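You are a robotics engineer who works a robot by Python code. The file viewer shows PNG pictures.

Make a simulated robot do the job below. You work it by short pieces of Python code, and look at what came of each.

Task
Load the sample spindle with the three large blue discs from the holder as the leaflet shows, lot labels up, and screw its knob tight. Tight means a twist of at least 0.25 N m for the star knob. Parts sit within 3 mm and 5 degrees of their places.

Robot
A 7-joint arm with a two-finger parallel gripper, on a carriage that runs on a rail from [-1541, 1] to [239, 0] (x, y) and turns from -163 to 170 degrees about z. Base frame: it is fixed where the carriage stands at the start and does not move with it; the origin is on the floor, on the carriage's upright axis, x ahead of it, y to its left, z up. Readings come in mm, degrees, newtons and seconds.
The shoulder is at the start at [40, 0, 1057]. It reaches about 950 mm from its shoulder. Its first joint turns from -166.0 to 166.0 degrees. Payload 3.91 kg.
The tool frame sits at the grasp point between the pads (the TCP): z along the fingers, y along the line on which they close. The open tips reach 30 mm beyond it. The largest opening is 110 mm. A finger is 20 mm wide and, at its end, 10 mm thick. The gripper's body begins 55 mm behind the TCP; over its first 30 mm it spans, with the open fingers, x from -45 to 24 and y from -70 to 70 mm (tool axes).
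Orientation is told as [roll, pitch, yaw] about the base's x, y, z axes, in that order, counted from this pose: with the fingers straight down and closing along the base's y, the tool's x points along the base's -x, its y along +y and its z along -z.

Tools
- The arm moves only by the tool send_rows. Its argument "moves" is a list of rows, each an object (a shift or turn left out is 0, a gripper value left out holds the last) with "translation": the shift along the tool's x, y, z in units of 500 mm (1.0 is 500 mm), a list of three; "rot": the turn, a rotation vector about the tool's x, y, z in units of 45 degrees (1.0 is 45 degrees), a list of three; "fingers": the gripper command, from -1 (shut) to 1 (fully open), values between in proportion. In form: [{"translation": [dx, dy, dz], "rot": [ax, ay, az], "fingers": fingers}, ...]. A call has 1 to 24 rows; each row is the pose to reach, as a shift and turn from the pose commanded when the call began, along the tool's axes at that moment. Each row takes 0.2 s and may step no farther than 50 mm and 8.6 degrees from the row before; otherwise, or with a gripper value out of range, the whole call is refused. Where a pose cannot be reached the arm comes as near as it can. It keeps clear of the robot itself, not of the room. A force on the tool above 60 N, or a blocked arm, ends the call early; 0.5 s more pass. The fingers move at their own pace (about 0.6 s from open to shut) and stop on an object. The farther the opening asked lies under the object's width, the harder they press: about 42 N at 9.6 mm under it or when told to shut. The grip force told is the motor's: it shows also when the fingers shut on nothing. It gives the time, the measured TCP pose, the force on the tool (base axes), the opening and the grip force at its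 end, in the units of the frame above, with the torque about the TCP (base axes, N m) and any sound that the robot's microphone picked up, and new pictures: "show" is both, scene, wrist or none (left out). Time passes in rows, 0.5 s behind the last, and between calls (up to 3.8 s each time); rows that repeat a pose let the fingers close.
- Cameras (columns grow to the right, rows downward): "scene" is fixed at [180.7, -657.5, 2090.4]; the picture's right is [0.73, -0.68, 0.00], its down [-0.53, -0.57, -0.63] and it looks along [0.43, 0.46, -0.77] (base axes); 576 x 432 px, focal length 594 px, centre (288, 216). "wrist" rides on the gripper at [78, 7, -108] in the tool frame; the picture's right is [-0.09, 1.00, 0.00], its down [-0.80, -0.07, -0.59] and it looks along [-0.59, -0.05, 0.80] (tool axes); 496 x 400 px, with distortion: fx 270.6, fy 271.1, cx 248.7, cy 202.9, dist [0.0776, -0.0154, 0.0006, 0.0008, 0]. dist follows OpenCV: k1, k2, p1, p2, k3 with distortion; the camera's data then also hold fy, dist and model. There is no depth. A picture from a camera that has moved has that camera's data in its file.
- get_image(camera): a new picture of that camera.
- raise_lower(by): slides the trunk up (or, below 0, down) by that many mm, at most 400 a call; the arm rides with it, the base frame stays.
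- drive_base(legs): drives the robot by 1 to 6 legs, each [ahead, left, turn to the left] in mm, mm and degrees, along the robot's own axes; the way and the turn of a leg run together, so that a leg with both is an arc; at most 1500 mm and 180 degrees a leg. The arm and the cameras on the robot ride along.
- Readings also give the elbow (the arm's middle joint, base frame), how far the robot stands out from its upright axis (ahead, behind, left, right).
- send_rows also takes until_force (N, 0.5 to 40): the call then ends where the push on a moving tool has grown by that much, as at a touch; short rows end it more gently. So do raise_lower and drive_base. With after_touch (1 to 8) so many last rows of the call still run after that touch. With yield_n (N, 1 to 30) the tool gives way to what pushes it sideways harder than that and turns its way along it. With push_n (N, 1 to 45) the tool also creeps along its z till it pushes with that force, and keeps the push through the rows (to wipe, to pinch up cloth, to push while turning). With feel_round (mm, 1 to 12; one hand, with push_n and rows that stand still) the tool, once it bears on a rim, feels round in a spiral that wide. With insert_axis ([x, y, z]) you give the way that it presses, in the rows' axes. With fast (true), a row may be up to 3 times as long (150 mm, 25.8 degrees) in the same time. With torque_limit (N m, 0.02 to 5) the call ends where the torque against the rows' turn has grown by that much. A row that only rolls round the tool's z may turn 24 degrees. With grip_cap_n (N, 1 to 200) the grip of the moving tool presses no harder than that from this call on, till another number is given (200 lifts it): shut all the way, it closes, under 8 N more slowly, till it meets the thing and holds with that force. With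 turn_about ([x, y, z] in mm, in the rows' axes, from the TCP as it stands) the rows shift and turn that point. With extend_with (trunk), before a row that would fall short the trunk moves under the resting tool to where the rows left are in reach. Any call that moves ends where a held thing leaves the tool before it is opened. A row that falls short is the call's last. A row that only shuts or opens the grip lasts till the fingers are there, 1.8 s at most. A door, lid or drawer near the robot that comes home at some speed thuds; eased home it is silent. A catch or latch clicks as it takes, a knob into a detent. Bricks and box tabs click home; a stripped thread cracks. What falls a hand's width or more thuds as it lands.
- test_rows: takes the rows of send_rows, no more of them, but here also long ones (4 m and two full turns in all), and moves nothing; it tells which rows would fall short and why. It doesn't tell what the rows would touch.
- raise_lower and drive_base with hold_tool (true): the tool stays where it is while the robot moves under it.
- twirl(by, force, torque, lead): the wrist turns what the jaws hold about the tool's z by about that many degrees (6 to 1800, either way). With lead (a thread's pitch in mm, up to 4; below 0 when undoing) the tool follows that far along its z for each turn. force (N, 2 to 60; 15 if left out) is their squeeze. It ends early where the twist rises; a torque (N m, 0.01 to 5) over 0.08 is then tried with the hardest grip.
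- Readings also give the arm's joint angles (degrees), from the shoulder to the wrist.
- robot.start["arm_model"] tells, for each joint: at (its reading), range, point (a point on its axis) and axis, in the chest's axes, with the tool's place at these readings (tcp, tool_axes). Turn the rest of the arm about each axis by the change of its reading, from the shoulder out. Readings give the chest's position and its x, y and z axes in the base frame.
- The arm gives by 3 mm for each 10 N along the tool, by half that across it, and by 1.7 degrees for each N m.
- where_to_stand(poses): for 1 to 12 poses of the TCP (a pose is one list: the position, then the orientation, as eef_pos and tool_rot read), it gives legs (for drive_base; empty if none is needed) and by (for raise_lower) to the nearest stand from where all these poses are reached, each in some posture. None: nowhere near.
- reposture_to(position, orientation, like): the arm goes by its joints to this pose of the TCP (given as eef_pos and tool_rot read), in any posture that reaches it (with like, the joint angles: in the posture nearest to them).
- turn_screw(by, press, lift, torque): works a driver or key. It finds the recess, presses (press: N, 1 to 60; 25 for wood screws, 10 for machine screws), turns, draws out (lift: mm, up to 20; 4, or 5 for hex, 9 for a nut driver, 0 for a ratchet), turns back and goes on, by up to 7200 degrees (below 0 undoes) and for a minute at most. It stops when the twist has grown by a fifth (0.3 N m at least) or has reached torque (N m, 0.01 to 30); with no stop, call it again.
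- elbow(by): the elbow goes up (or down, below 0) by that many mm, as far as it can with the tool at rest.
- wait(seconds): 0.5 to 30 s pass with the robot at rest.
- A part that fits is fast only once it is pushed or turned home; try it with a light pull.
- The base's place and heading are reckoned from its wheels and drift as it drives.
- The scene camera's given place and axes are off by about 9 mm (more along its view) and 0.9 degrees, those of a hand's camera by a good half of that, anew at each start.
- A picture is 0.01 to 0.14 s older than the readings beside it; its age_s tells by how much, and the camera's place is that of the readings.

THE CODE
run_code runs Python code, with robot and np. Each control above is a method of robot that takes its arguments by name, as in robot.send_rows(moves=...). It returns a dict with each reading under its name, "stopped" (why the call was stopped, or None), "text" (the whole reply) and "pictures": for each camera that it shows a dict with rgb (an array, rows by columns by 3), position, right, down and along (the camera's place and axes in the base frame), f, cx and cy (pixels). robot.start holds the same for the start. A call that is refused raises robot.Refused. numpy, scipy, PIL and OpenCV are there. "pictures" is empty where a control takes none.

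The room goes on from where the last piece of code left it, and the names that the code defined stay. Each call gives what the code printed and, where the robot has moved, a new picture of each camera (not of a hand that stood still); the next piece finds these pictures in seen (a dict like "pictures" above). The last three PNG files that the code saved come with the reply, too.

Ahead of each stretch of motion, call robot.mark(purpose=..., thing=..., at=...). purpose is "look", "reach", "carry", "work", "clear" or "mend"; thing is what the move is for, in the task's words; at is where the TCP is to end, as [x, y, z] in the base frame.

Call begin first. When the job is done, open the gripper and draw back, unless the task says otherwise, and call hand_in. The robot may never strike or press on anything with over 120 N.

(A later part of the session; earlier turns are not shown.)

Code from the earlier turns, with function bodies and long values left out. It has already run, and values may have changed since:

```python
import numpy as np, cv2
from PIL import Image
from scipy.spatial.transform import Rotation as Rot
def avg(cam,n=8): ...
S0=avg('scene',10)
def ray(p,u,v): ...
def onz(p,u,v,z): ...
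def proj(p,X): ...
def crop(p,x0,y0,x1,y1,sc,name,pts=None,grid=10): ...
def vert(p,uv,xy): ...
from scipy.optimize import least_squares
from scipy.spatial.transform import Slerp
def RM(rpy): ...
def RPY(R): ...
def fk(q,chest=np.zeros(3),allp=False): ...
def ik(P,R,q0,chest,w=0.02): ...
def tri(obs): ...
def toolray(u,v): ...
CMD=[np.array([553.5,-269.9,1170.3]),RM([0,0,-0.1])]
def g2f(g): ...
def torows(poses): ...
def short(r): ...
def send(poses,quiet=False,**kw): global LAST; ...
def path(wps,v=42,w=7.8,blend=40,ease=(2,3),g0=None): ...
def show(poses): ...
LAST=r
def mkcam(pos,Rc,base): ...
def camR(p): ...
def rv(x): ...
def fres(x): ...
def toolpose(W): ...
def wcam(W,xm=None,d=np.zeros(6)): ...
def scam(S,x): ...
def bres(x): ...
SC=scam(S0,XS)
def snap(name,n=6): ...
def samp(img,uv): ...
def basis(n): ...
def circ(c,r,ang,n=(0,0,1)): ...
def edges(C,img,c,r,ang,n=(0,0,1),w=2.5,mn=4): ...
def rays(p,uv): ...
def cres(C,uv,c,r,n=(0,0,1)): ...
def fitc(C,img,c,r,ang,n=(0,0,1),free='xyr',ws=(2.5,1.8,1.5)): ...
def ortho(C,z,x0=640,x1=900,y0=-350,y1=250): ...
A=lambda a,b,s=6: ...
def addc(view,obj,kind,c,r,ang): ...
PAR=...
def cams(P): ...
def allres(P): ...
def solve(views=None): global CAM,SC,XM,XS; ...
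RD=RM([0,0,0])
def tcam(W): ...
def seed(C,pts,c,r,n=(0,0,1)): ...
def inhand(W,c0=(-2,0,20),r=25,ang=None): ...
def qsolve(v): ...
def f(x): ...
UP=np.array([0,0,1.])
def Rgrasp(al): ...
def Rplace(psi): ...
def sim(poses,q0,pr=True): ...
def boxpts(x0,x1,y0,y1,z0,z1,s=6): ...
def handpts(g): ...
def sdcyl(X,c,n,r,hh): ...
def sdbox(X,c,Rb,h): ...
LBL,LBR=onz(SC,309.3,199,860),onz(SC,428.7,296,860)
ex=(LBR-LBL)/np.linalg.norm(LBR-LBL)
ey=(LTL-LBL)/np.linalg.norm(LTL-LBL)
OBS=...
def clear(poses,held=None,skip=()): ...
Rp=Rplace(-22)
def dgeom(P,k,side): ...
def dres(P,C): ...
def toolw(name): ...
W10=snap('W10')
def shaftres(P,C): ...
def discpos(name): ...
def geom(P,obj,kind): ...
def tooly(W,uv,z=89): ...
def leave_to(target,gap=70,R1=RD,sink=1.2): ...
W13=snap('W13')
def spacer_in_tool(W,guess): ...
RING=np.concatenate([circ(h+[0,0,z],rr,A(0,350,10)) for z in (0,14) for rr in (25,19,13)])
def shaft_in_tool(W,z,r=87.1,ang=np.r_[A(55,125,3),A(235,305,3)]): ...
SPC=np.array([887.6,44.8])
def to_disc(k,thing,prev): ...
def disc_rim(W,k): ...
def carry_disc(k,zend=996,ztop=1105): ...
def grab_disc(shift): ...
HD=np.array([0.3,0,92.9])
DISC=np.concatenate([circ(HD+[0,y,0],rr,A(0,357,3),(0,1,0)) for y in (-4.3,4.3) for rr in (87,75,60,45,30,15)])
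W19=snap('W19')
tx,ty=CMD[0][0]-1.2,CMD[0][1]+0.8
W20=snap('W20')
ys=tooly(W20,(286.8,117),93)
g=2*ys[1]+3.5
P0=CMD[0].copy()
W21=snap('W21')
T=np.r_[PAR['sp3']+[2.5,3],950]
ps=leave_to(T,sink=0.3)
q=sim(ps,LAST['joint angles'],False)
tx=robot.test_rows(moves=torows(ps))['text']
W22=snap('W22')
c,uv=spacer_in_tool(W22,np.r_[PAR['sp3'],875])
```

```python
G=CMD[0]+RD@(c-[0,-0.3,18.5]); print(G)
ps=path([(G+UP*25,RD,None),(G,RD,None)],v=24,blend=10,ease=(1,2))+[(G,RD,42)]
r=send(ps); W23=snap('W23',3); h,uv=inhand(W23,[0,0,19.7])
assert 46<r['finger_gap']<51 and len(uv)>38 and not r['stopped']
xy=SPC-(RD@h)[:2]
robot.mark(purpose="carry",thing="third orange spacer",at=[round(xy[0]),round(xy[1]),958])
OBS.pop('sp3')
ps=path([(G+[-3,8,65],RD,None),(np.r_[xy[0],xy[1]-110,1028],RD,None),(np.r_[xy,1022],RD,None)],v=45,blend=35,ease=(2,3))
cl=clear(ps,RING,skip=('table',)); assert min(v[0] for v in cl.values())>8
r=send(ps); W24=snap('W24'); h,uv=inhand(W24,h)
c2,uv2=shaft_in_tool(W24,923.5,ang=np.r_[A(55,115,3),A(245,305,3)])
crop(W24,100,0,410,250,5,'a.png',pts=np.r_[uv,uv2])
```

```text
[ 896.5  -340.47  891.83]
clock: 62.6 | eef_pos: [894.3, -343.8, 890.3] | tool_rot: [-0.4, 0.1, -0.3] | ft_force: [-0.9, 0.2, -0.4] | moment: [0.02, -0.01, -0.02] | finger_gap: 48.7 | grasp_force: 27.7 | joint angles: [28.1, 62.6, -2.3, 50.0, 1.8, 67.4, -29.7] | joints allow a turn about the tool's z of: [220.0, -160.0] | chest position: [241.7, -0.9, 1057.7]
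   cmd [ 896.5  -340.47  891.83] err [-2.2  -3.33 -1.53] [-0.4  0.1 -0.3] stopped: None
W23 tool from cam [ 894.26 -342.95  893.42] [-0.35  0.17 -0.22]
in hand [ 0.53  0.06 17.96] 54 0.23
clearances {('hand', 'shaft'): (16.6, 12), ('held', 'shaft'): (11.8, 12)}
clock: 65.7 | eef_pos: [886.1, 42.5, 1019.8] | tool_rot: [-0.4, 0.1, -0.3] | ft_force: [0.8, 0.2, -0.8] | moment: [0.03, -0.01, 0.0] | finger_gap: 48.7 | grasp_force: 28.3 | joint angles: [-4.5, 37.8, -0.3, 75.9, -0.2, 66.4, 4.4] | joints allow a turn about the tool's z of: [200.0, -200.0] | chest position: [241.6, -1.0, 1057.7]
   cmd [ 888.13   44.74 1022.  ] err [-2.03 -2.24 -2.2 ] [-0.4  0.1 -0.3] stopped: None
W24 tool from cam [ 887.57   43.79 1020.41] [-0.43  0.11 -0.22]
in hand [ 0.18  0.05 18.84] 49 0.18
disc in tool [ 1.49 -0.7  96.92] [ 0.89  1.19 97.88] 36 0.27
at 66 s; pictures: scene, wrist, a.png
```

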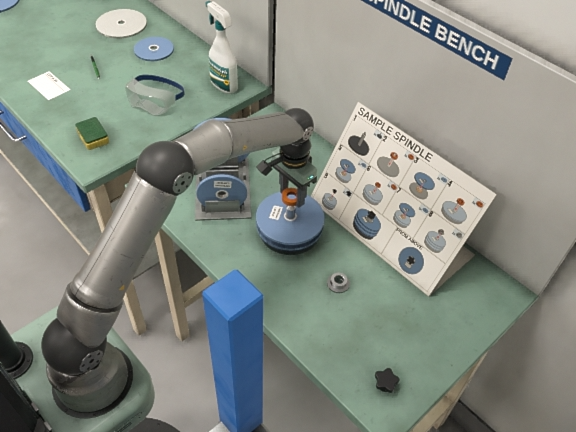

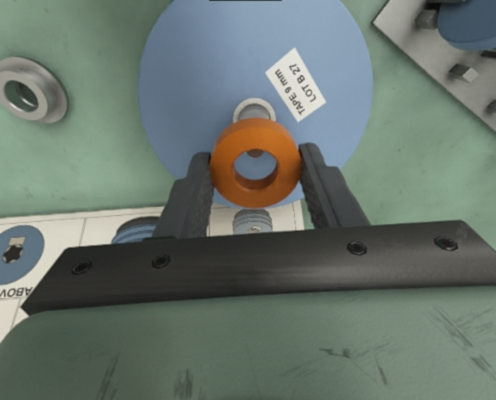

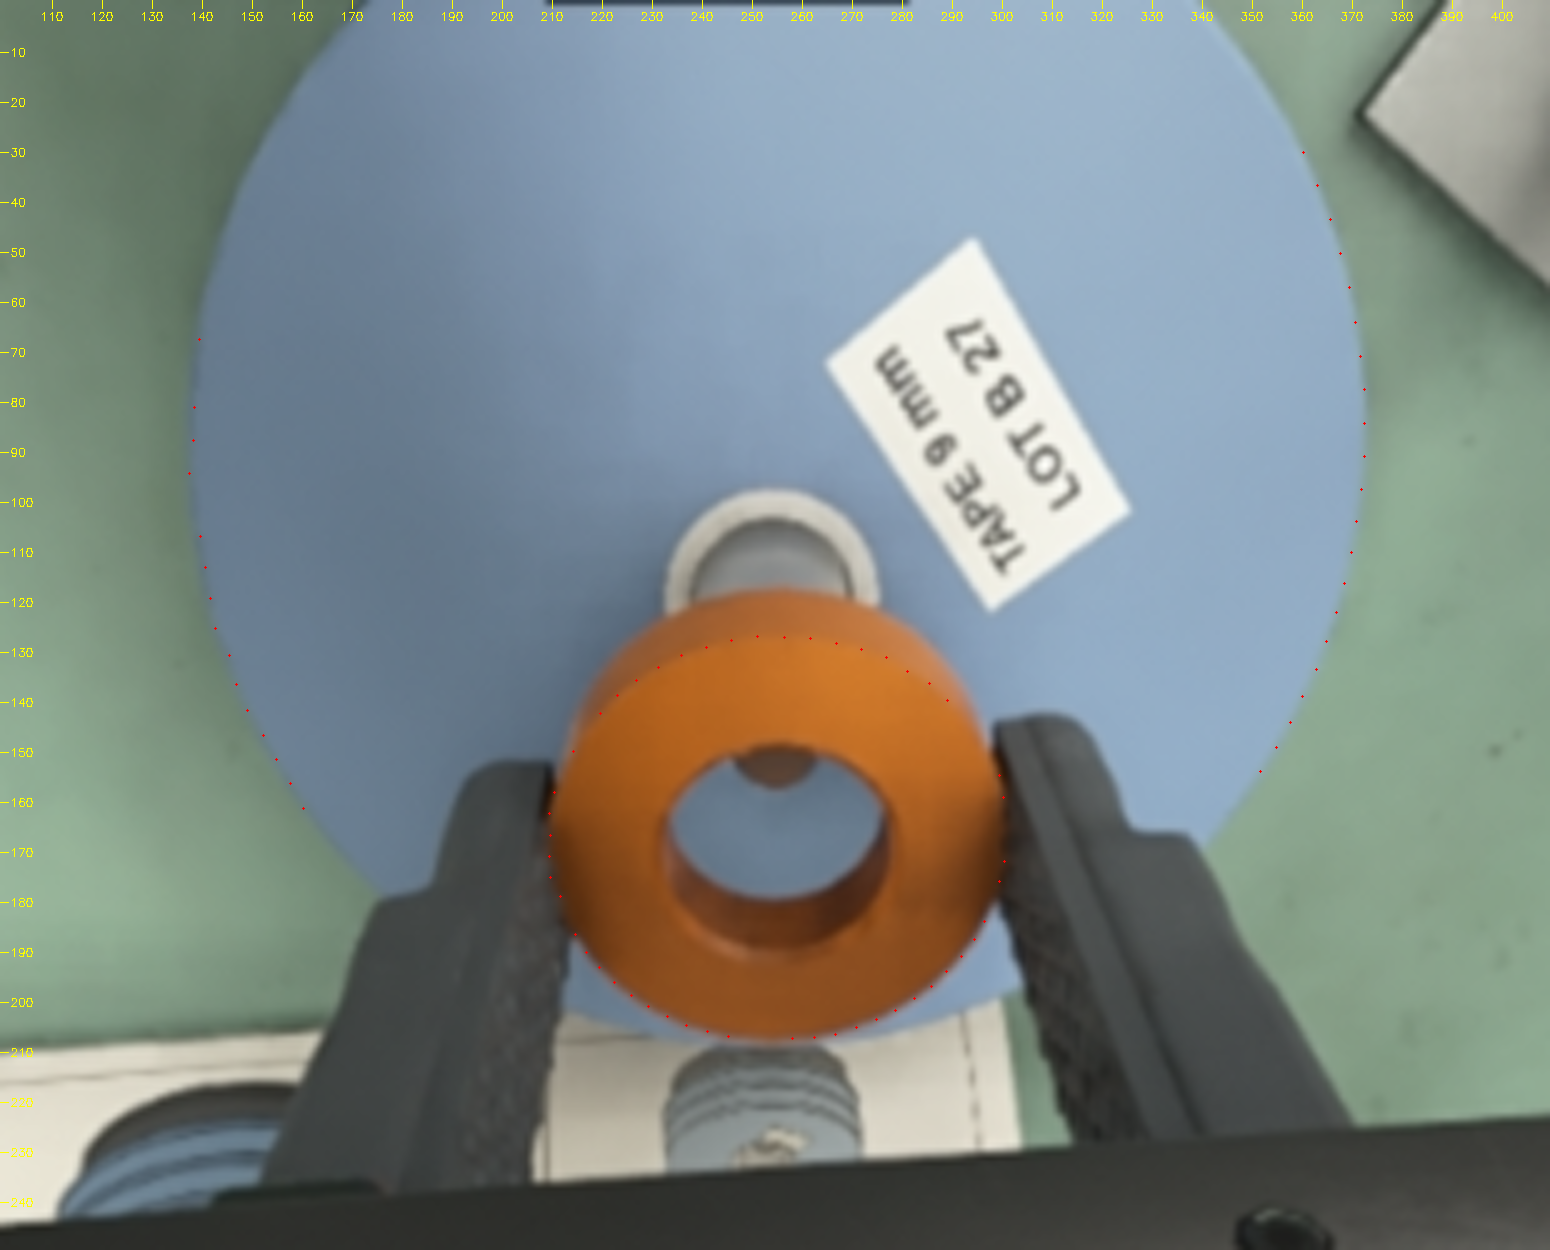

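```python
tx,ty=CMD[0][0]-0.3,CMD[0][1]
ps=[(np.array([tx,ty,z]),RD,None) for z in (1012,1002,992,982,972,962,957.2)]
r=send(ps,until_force=6); W25=snap('W25',3); crop(W25,100,0,410,250,3,'c.png')
assert not r['stopped'] and np.linalg.norm(r['ft_force'])<6
Gk=to_disc(2,"third large blue disc","third orange spacer")
W26=snap('W26'); c,o=disc_rim(W26,2)
crop(W26,0,0,496,260,3,'a.png',grid=20,pts=np.concatenate([proj(wcam(W26),circ(dgeom(PAR,k,s)[0],PAR['rd'][0],A(0,180,3),dgeom(PAR,k,s)[2])) for k in (2,) for s in (-1,1)]))
crop(W26['S'],170,100,340,265,7,'b.png')
```

```text
clock: 68.6 | eef_pos: [886.9, 42.7, 954.9] | tool_rot: [-0.1, 0.0, -0.2] | ft_force: [3.5, 3.9, 1.4] | moment: [0.08, -0.08, 0.01] | finger_gap: 48.7 | grasp_force: 27.9 | joint angles: [-4.4, 41.5, -0.2, 80.3, -0.1, 58.3, 4.4] | joints allow a turn about the tool's z of: [200.0, -210.0] | chest position: [241.9, -0.8, 1057.7]
   cmd [887.83  44.74 957.2 ] err [-0.93 -2.04 -2.3 ] [-0.1  0.  -0.2] stopped: None
W25 tool from cam [885.84  42.46 955.81] [-0.24  0.02 -0.21]
clock: 69.2 | eef_pos: [885.7, 42.1, 954.4] | tool_rot: [-0.1, 0.0, -0.2] | ft_force: [-0.1, 1.6, -0.4] | mean force: [0.81, 0.91, 0.19] | moment: [0.01, -0.01, 0.0] | finger_gap: 61.7 | grasp_force: 0.1 | joint angles: [-4.3, 41.5, -0.2, 80.3, -0.1, 58.3, 4.2] | joints allow a turn about the tool's z of: [200.0, -210.0] | chest position: [241.6, -0.9, 1057.7]
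   cmd [887.83  44.74 957.2 ] err [-2.13 -2.64 -2.8 ] [-0.1  0.  -0.2] stopped: None
clearances {('hand', 'shaft'): (14.3, 2), ('hand', 'd2'): (21.8, 10)}
clock: 72.3 | eef_pos: [845.7, 387.0, 1075.2] | tool_rot: [-0.3, -30.0, -37.7] | ft_force: [-0.7, 0.1, 0.7] | moment: [0.04, 0.03, 0.0] | finger_gap: 35.9 | grasp_force: 0.0 | joint angles: [-50.7, 47.3, -16.0, 55.8, -18.7, 72.7, 82.8] | joints allow a turn about the tool's z of: [110.0, -270.0] | chest position: [241.7, -1.0, 1057.7]
   cmd [ 846.8   388.73 1077.9 ] err [-1.1  -1.73 -2.7 ] [-0.21  0.16 -0.35] stopped: None
W26 tool from cam [ 845.6   387.77 1075.94] [ -0.36 -30.06 -37.7 ]
model [ -0.53   2.2  142.58] 
 [[66.29  1.82 86.71  8.72]
 [55.17  1.87 75.61  8.14]
 [41.38  1.09 66.22  9.38]
 [26.26  1.4  59.7   7.98]
 [12.05  1.46 56.39  9.27]]
at 72 s; pictures: scene, wrist, c.png, a.png, b.png
```

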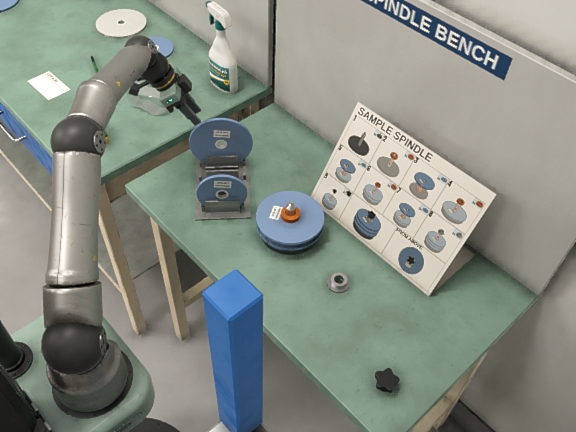

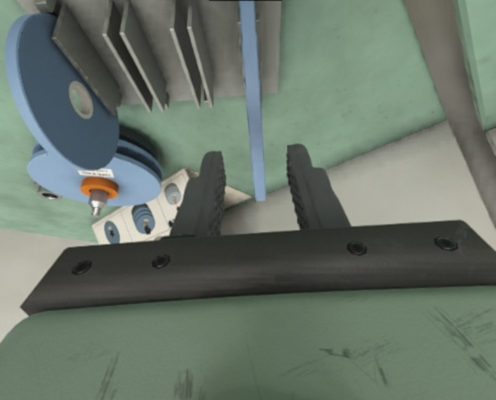

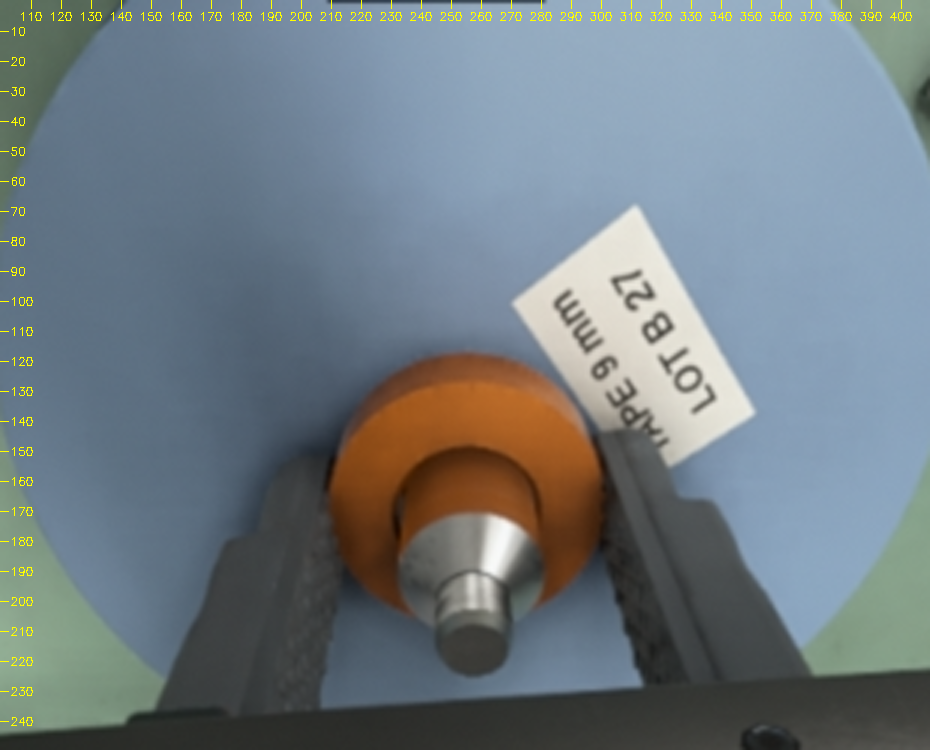

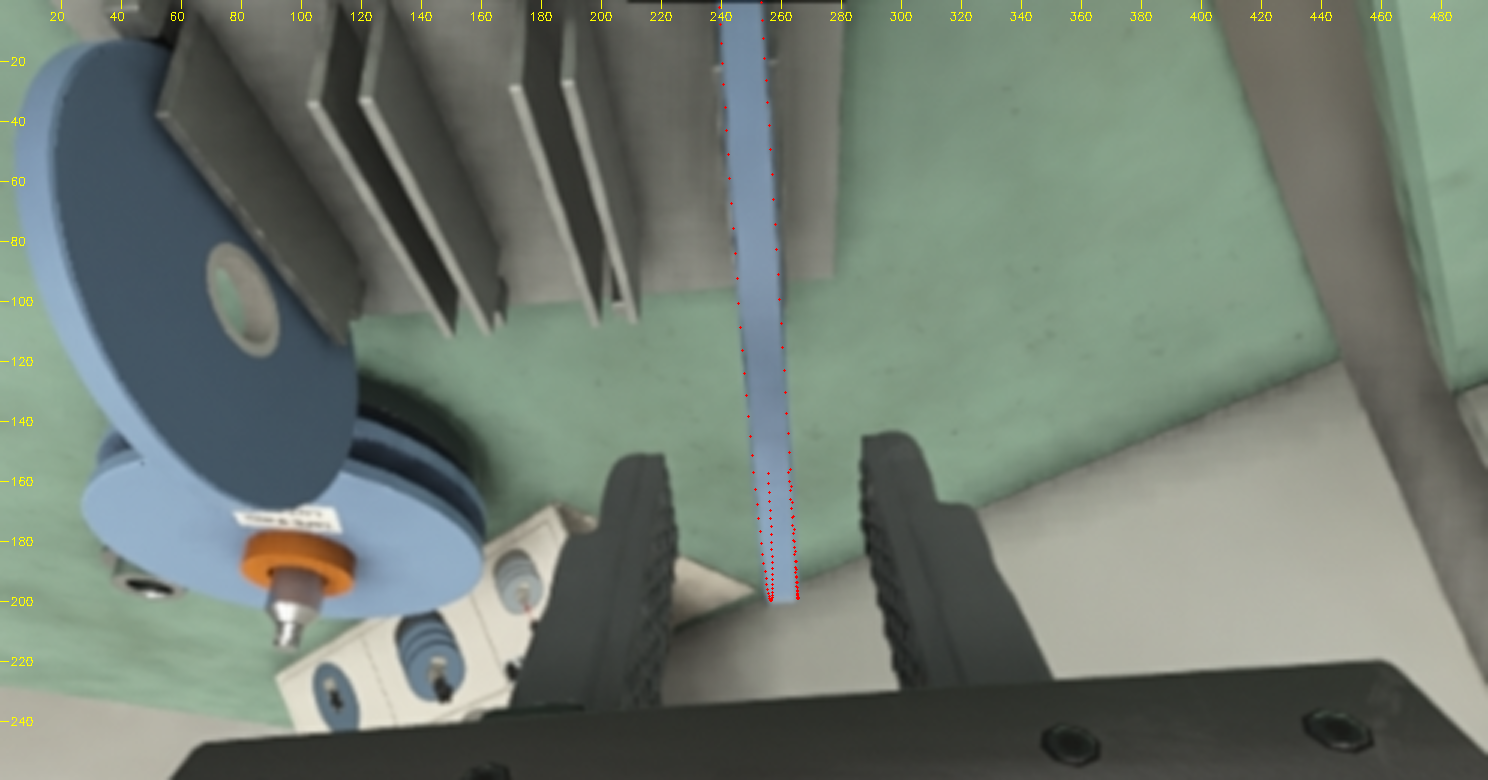

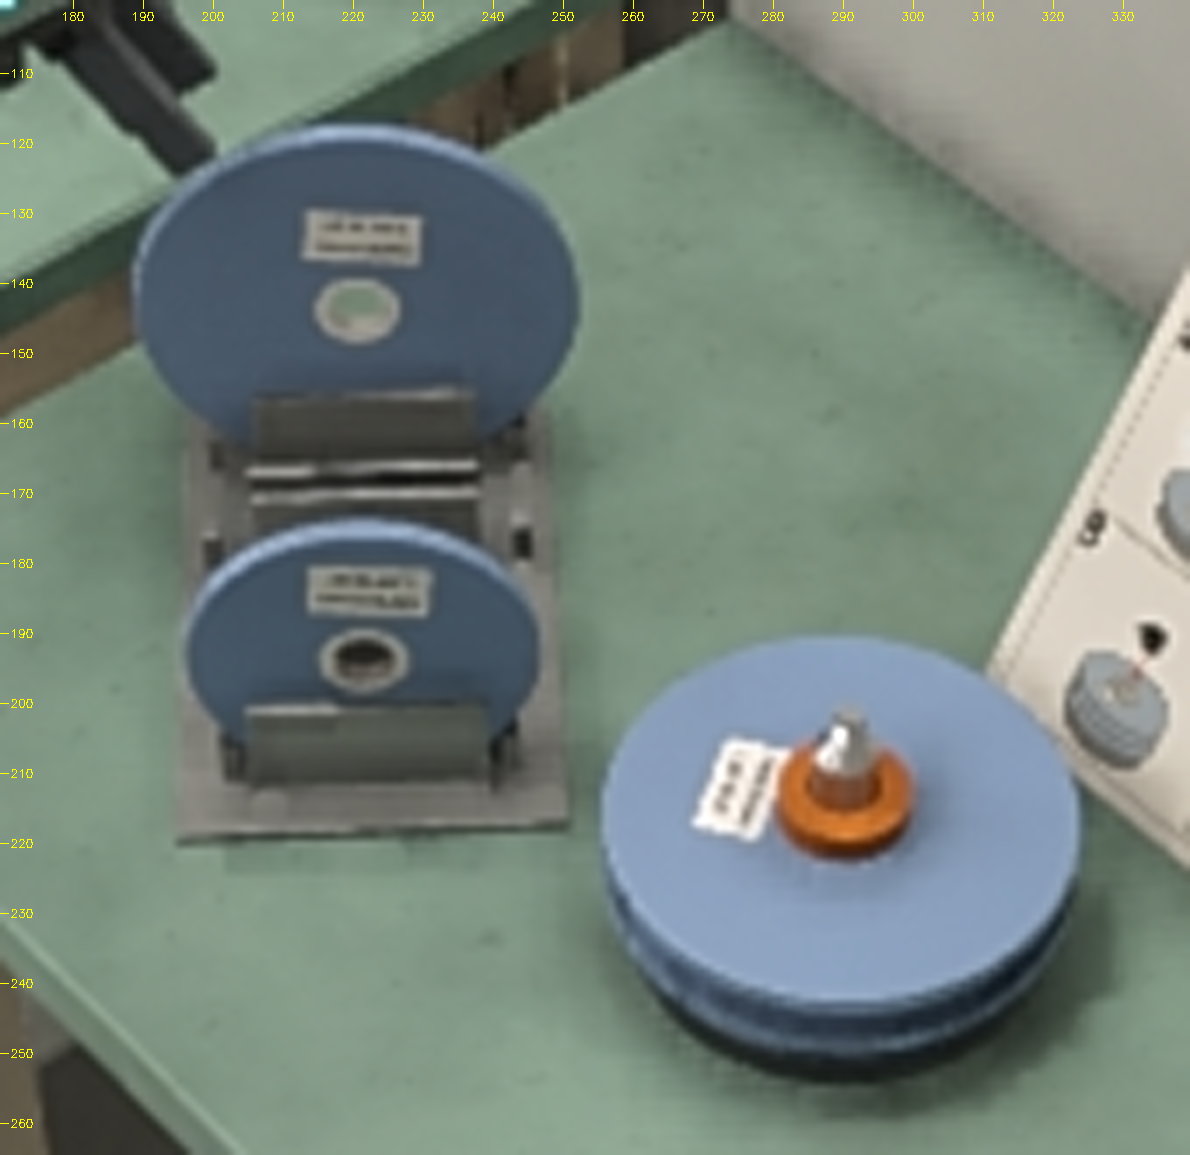

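```python
SPD=np.array([889.5,46.0])
G2=grab_disc([-0.7,1.6,50.6]); W27=snap('W27',3)
OBS.pop('d2')
def carry_disc(k,zend=996,ztop=1105):
    sl=Slerp([0,1],Rot.from_matrix([CMD[1],Rp])); c0=CMD[0]+CMD[1]@HD; c1=np.r_[SPD,zend]
    def wp(c,s): R=sl(s).as_matrix(); return (np.array(c)-R@HD,R,None)
    l=lambda f,z:np.r_[(c0+(c1-c0)*f)[:2],z]
    return path([wp(c0+UP*85,0),wp(l(0.07,1072),0.15),wp(l(0.55,ztop),0.62),wp(l(0.98,1045),0.95),wp(c1,1)],v=40,w=8,blend=30,ease=(3,3))
ps=carry_disc(2,ztop=1098); c=clear(ps,DISC,skip=('holder','table'))
tx=robot.test_rows(moves=torows(ps))['text']; print(tx)
assert min(v[0] for v in c.values())>12 and len(ps)<=24 and tx=='every row is in reach'
robot.mark(purpose="carry",thing="third large blue disc",at=(np.r_[SPD,945]-Rp@HD).round().tolist())
r=send(ps)
W28=snap('W28'); crop(W28,100,0,496,260,4,'a.png',grid=10); c,c2,uv=discpos('W28'); crop(W28['S'],200,130,340,265,8,'b.png',pts=uv)
```

```text
clock: 73.9 | eef_pos: [866.8, 371.8, 1030.7] | tool_rot: [-0.4, -30.1, -37.3] | ft_force: [0.3, -0.2, 0.3] | moment: [0.05, 0.02, 0.0] | finger_gap: 8.6 | grasp_force: 41.9 | joint angles: [-48.5, 49.8, -16.0, 58.3, -18.6, 66.9, 82.5] | joints allow a turn about the tool's z of: [110.0, -270.0] | chest position: [241.7, -0.9, 1057.7]
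   cmd [ 868.33  374.23 1034.43] err [-1.53 -2.43 -3.73] [-0.34  0.13 -0.  ] stopped: None
W27 tool from cam [ 866.24  371.21 1032.37] [ -0.38 -30.03 -37.36]
clearances {('held', 'small'): (36.2, 9), ('hand', 'small'): (17.4, 15), ('held', 'shaft'): (15.7, 19), ('hand', 'shaft'): (50.8, 19), ('hand', 'stack'): (55.5, 19)}
every row is in reach
clock: 78.4 | eef_pos: [800.9, 79.7, 991.9] | tool_rot: [-89.8, 0.2, 67.4] | ft_force: [-0.2, -0.2, -1.0] | moment: [0.07, 0.21, 0.0] | finger_gap: 8.5 | grasp_force: 42.1 | joint angles: [-60.3, 45.2, -38.9, 131.5, -126.3, 62.4, 97.4] | joints allow a turn about the tool's z of: [90.0, -340.0] | chest position: [241.7, -1.1, 1057.7]
   cmd [803.48  81.08 996.  ] err [-2.58 -1.38 -4.1 ] [-0.11  0.26 -0.6 ] stopped: None
W28 tool from cam [802.72  80.05 992.69] [-89.72   0.35  67.41]
tool [802.72  80.05 992.69] disc by hand [888.38  44.08 992.24] normal tilt [0.39 0.21]
scene rim [884.42  42.86 996.54] 87.08687427670276 72 0.19200297114943457
scene hub [885.58  43.07 996.54] 16.74703602922206 0.10497214068589279 spindle [885.89  42.37]
at 78 s; pictures: scene, wrist, a.png, b.png
```

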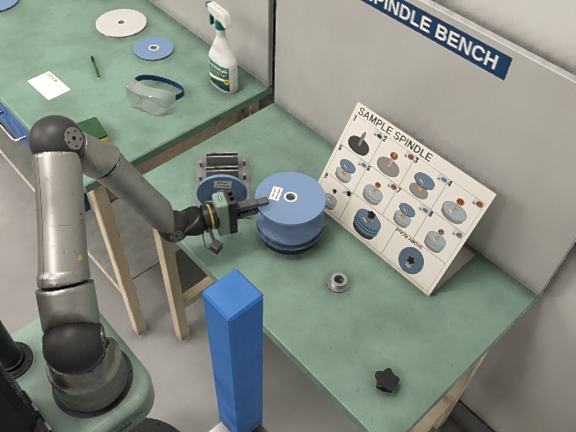

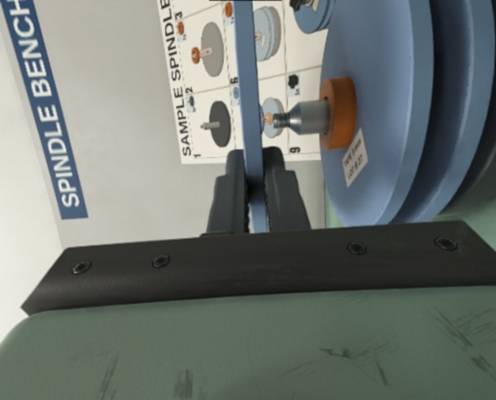

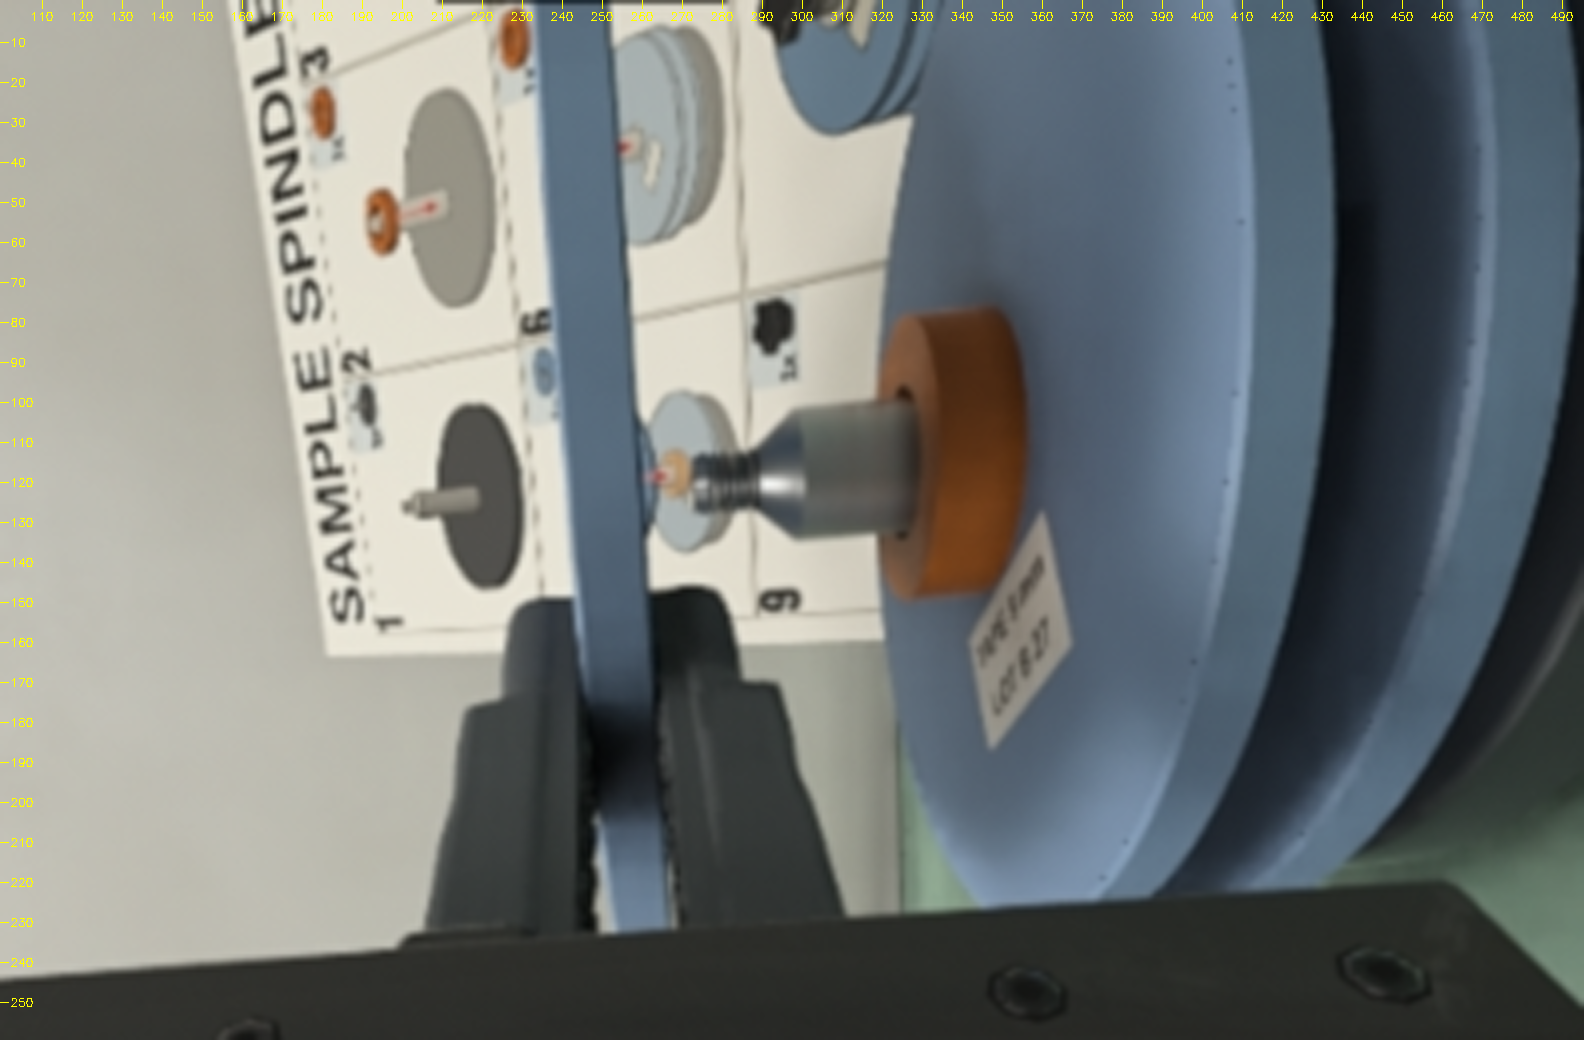

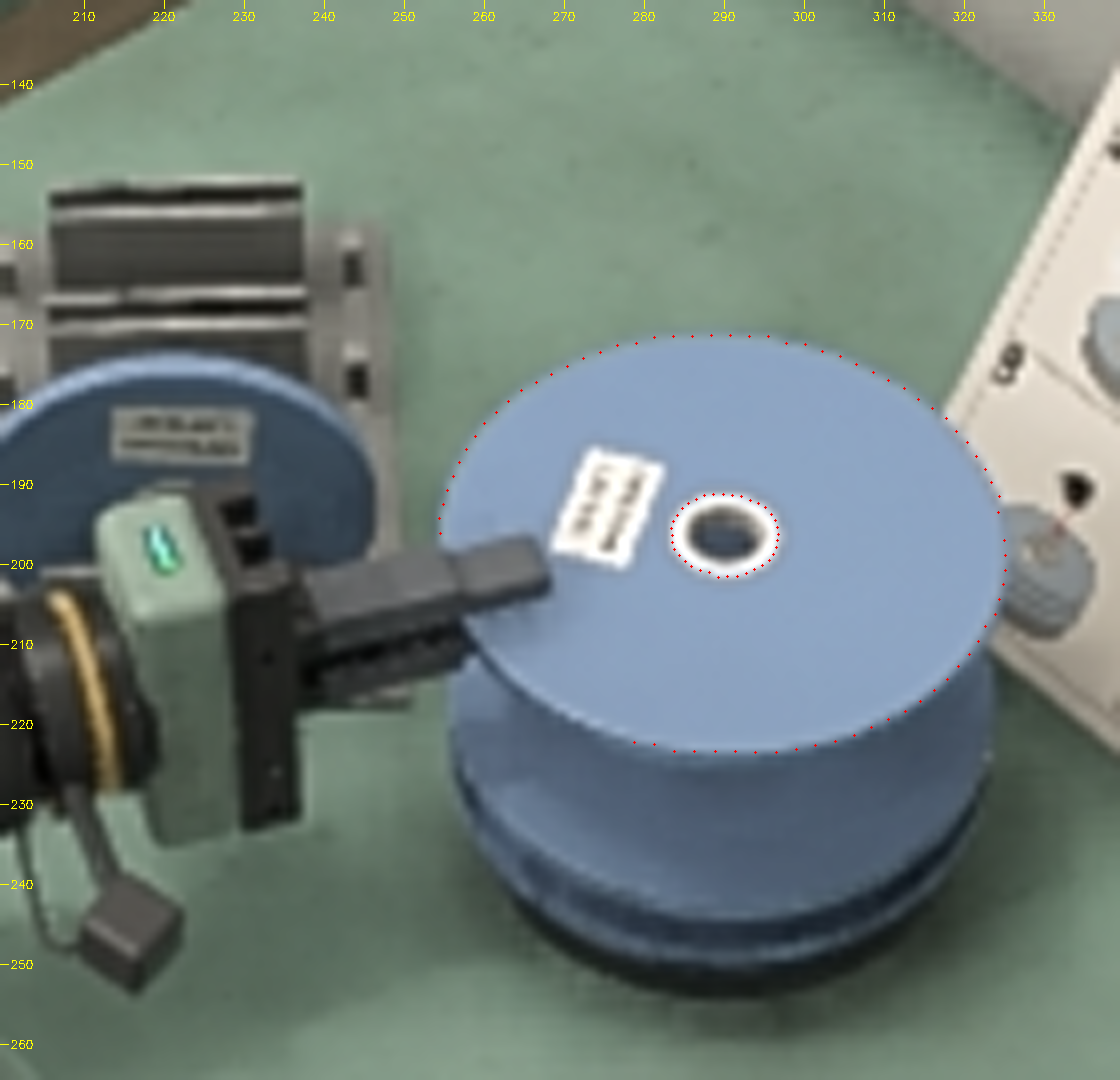

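```python
ys=tooly(W28,(326,114.5),93); print(ys)
tx,ty=CMD[0][0]+1.4,CMD[0][1]-0.7
ps=[(np.array([tx,ty,z]),Rp,None) for z in (990,982,974,966,958,951,946.3)]
r=send(ps,until_force=6)
W29=snap('W29'); crop(W29,180,60,420,240,6,'a.png',grid=10)
```

```text
[ 1.23 54.85 93.  ]
clock: 80.7 | eef_pos: [804.1, 78.2, 943.5] | tool_rot: [-90.0, 0.5, 67.9] | ft_force: [-0.3, 0.2, -2.2] | moment: [0.1, 0.12, 0.01] | finger_gap: 8.5 | grasp_force: 42.0 | joint angles: [-57.9, 53.3, -35.8, 129.6, -125.8, 65.2, 103.2] | joints allow a turn about the tool's z of: [130.0, -350.0] | chest position: [241.9, -0.8, 1057.6]
   cmd [804.88  80.38 946.3 ] err [-0.78 -2.18 -2.8 ] [-0.46  0.19 -0.1 ] stopped: None
W29 tool from cam [804.16  78.48 944.78] [-90.     0.53  67.85]
at 81 s; pictures: scene, wrist, a.png
```

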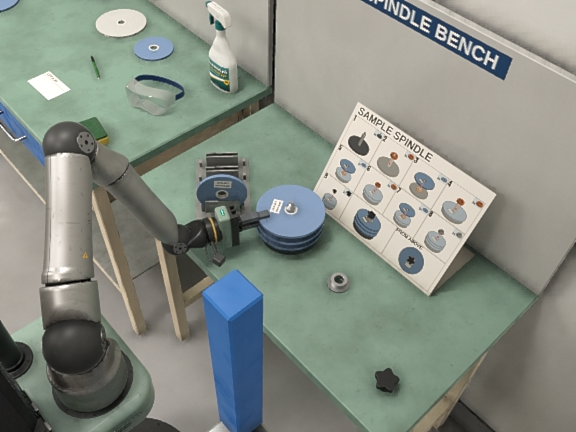

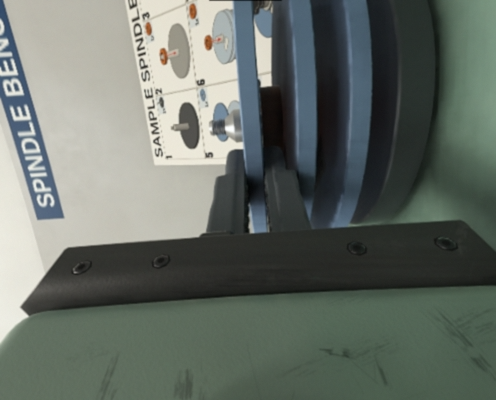

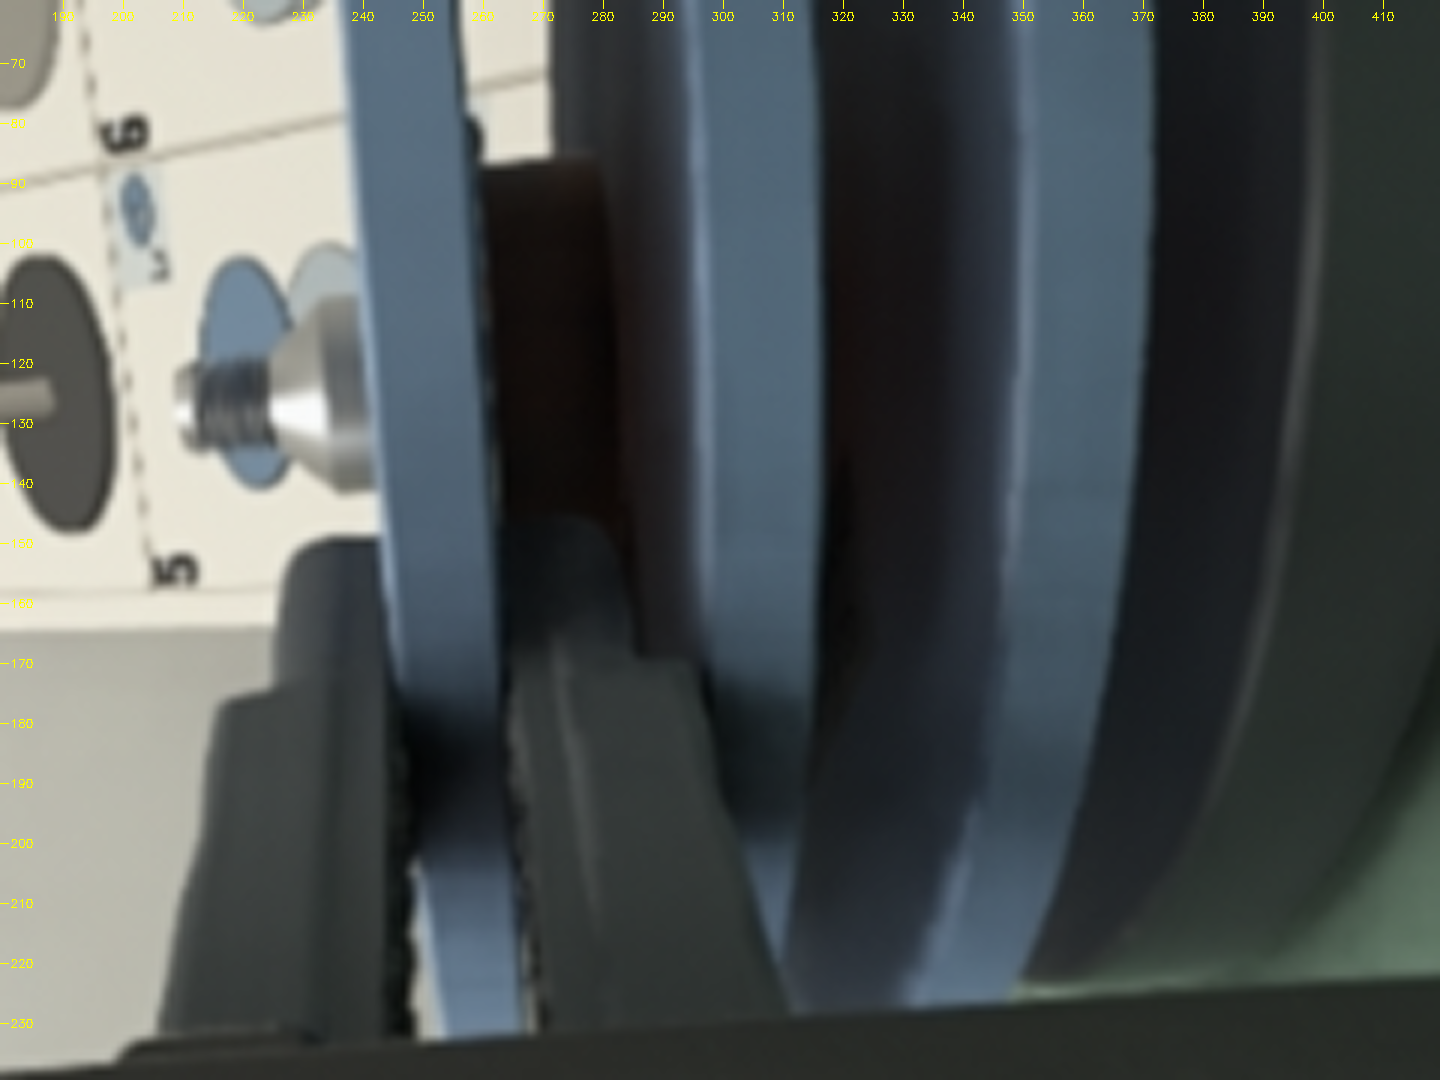

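```python
r=send([(CMD[0].copy(),Rp,16.5)])
W30=snap('W30'); crop(W30,180,60,420,240,5,'a.png',grid=10)
C=wcam(W13)
def fit2(obs,c0,r0):
    s=least_squares(lambda x:np.concatenate([cres(Cc,np.array(uv,float),x[:3],x[3]) for Cc,uv in obs]),np.r_[c0,r0]); print(s.x,s.fun.std().round(2)); return s.x
top=fit2([(C,[(380.3,143),(401,160),(445,124),(426,103.5),(430,148),(396,115)]),(CAM['W6'],[(10,69),(50,105),(35,118),(40,84),(8,108)])],[864,-159,881],20)
hole=fit2([(C,[(391,140),(404,150),(432,127),(420,114.5)]),(CAM['W6'],[(6.5,88),(15,78.3),(41,102),(32,110.3)])],[864,-159,881],12)
fl=fit2([(C,[(361,135),(418,84),(445,106),(380,101),(375,158)]),(CAM['W6'],[(16,55),(69,102),(50,121),(55,72)])],[864,-159,864],28)
COL=top
crop(W13,345,70,460,175,9,'b.png',pts=np.concatenate([proj(C,circ(x[:3],x[3],A(0,354))) for x in (top,hole,fl)]))
# leaflet close-up, rectified
def rect(C,img,sc=3):
    a,b=np.meshgrid(np.arange(0,420,1/sc),np.arange(300,0,-1/sc)); X=LBL+a.reshape(-1,1)*ex+b.reshape(-1,1)*ey
    uv=proj(C,X).reshape(*a.shape,2).astype(np.float32); return cv2.remap(img,uv[...,0],uv[...,1],cv2.INTER_CUBIC)
Image.fromarray(rect(SC,S0['rgb'])).save('c.png')
```

```text
clock: 81.7 | eef_pos: [804.2, 76.5, 944.8] | tool_rot: [-90.0, 0.4, 67.9] | ft_force: [0.6, -0.4, 1.5] | mean force: [0.06, 0.13, 1.26] | moment: [0.03, -0.03, 0.03] | finger_gap: 16.3 | grasp_force: 0.0 | joint angles: [-57.9, 53.2, -35.8, 129.6, -125.8, 65.1, 103.2] | joints allow a turn about the tool's z of: [130.0, -350.0] | chest position: [241.6, -0.9, 1057.6]
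   cmd [804.88  80.38 946.3 ] err [-0.68 -3.88 -1.5 ] [-0.37  0.15 -0.1 ] stopped: None
W30 tool from cam [803.95  78.4  945.36] [-90.01   0.49  67.86]
[ 864.91 -158.86  879.76   20.07] 0.6
[ 864.91 -158.68  878.65   12.8 ] 0.32
[ 865.18 -158.46  863.83   28.05] 0.55
at 82 s; pictures: scene, wrist, a.png, b.png, c.png
```

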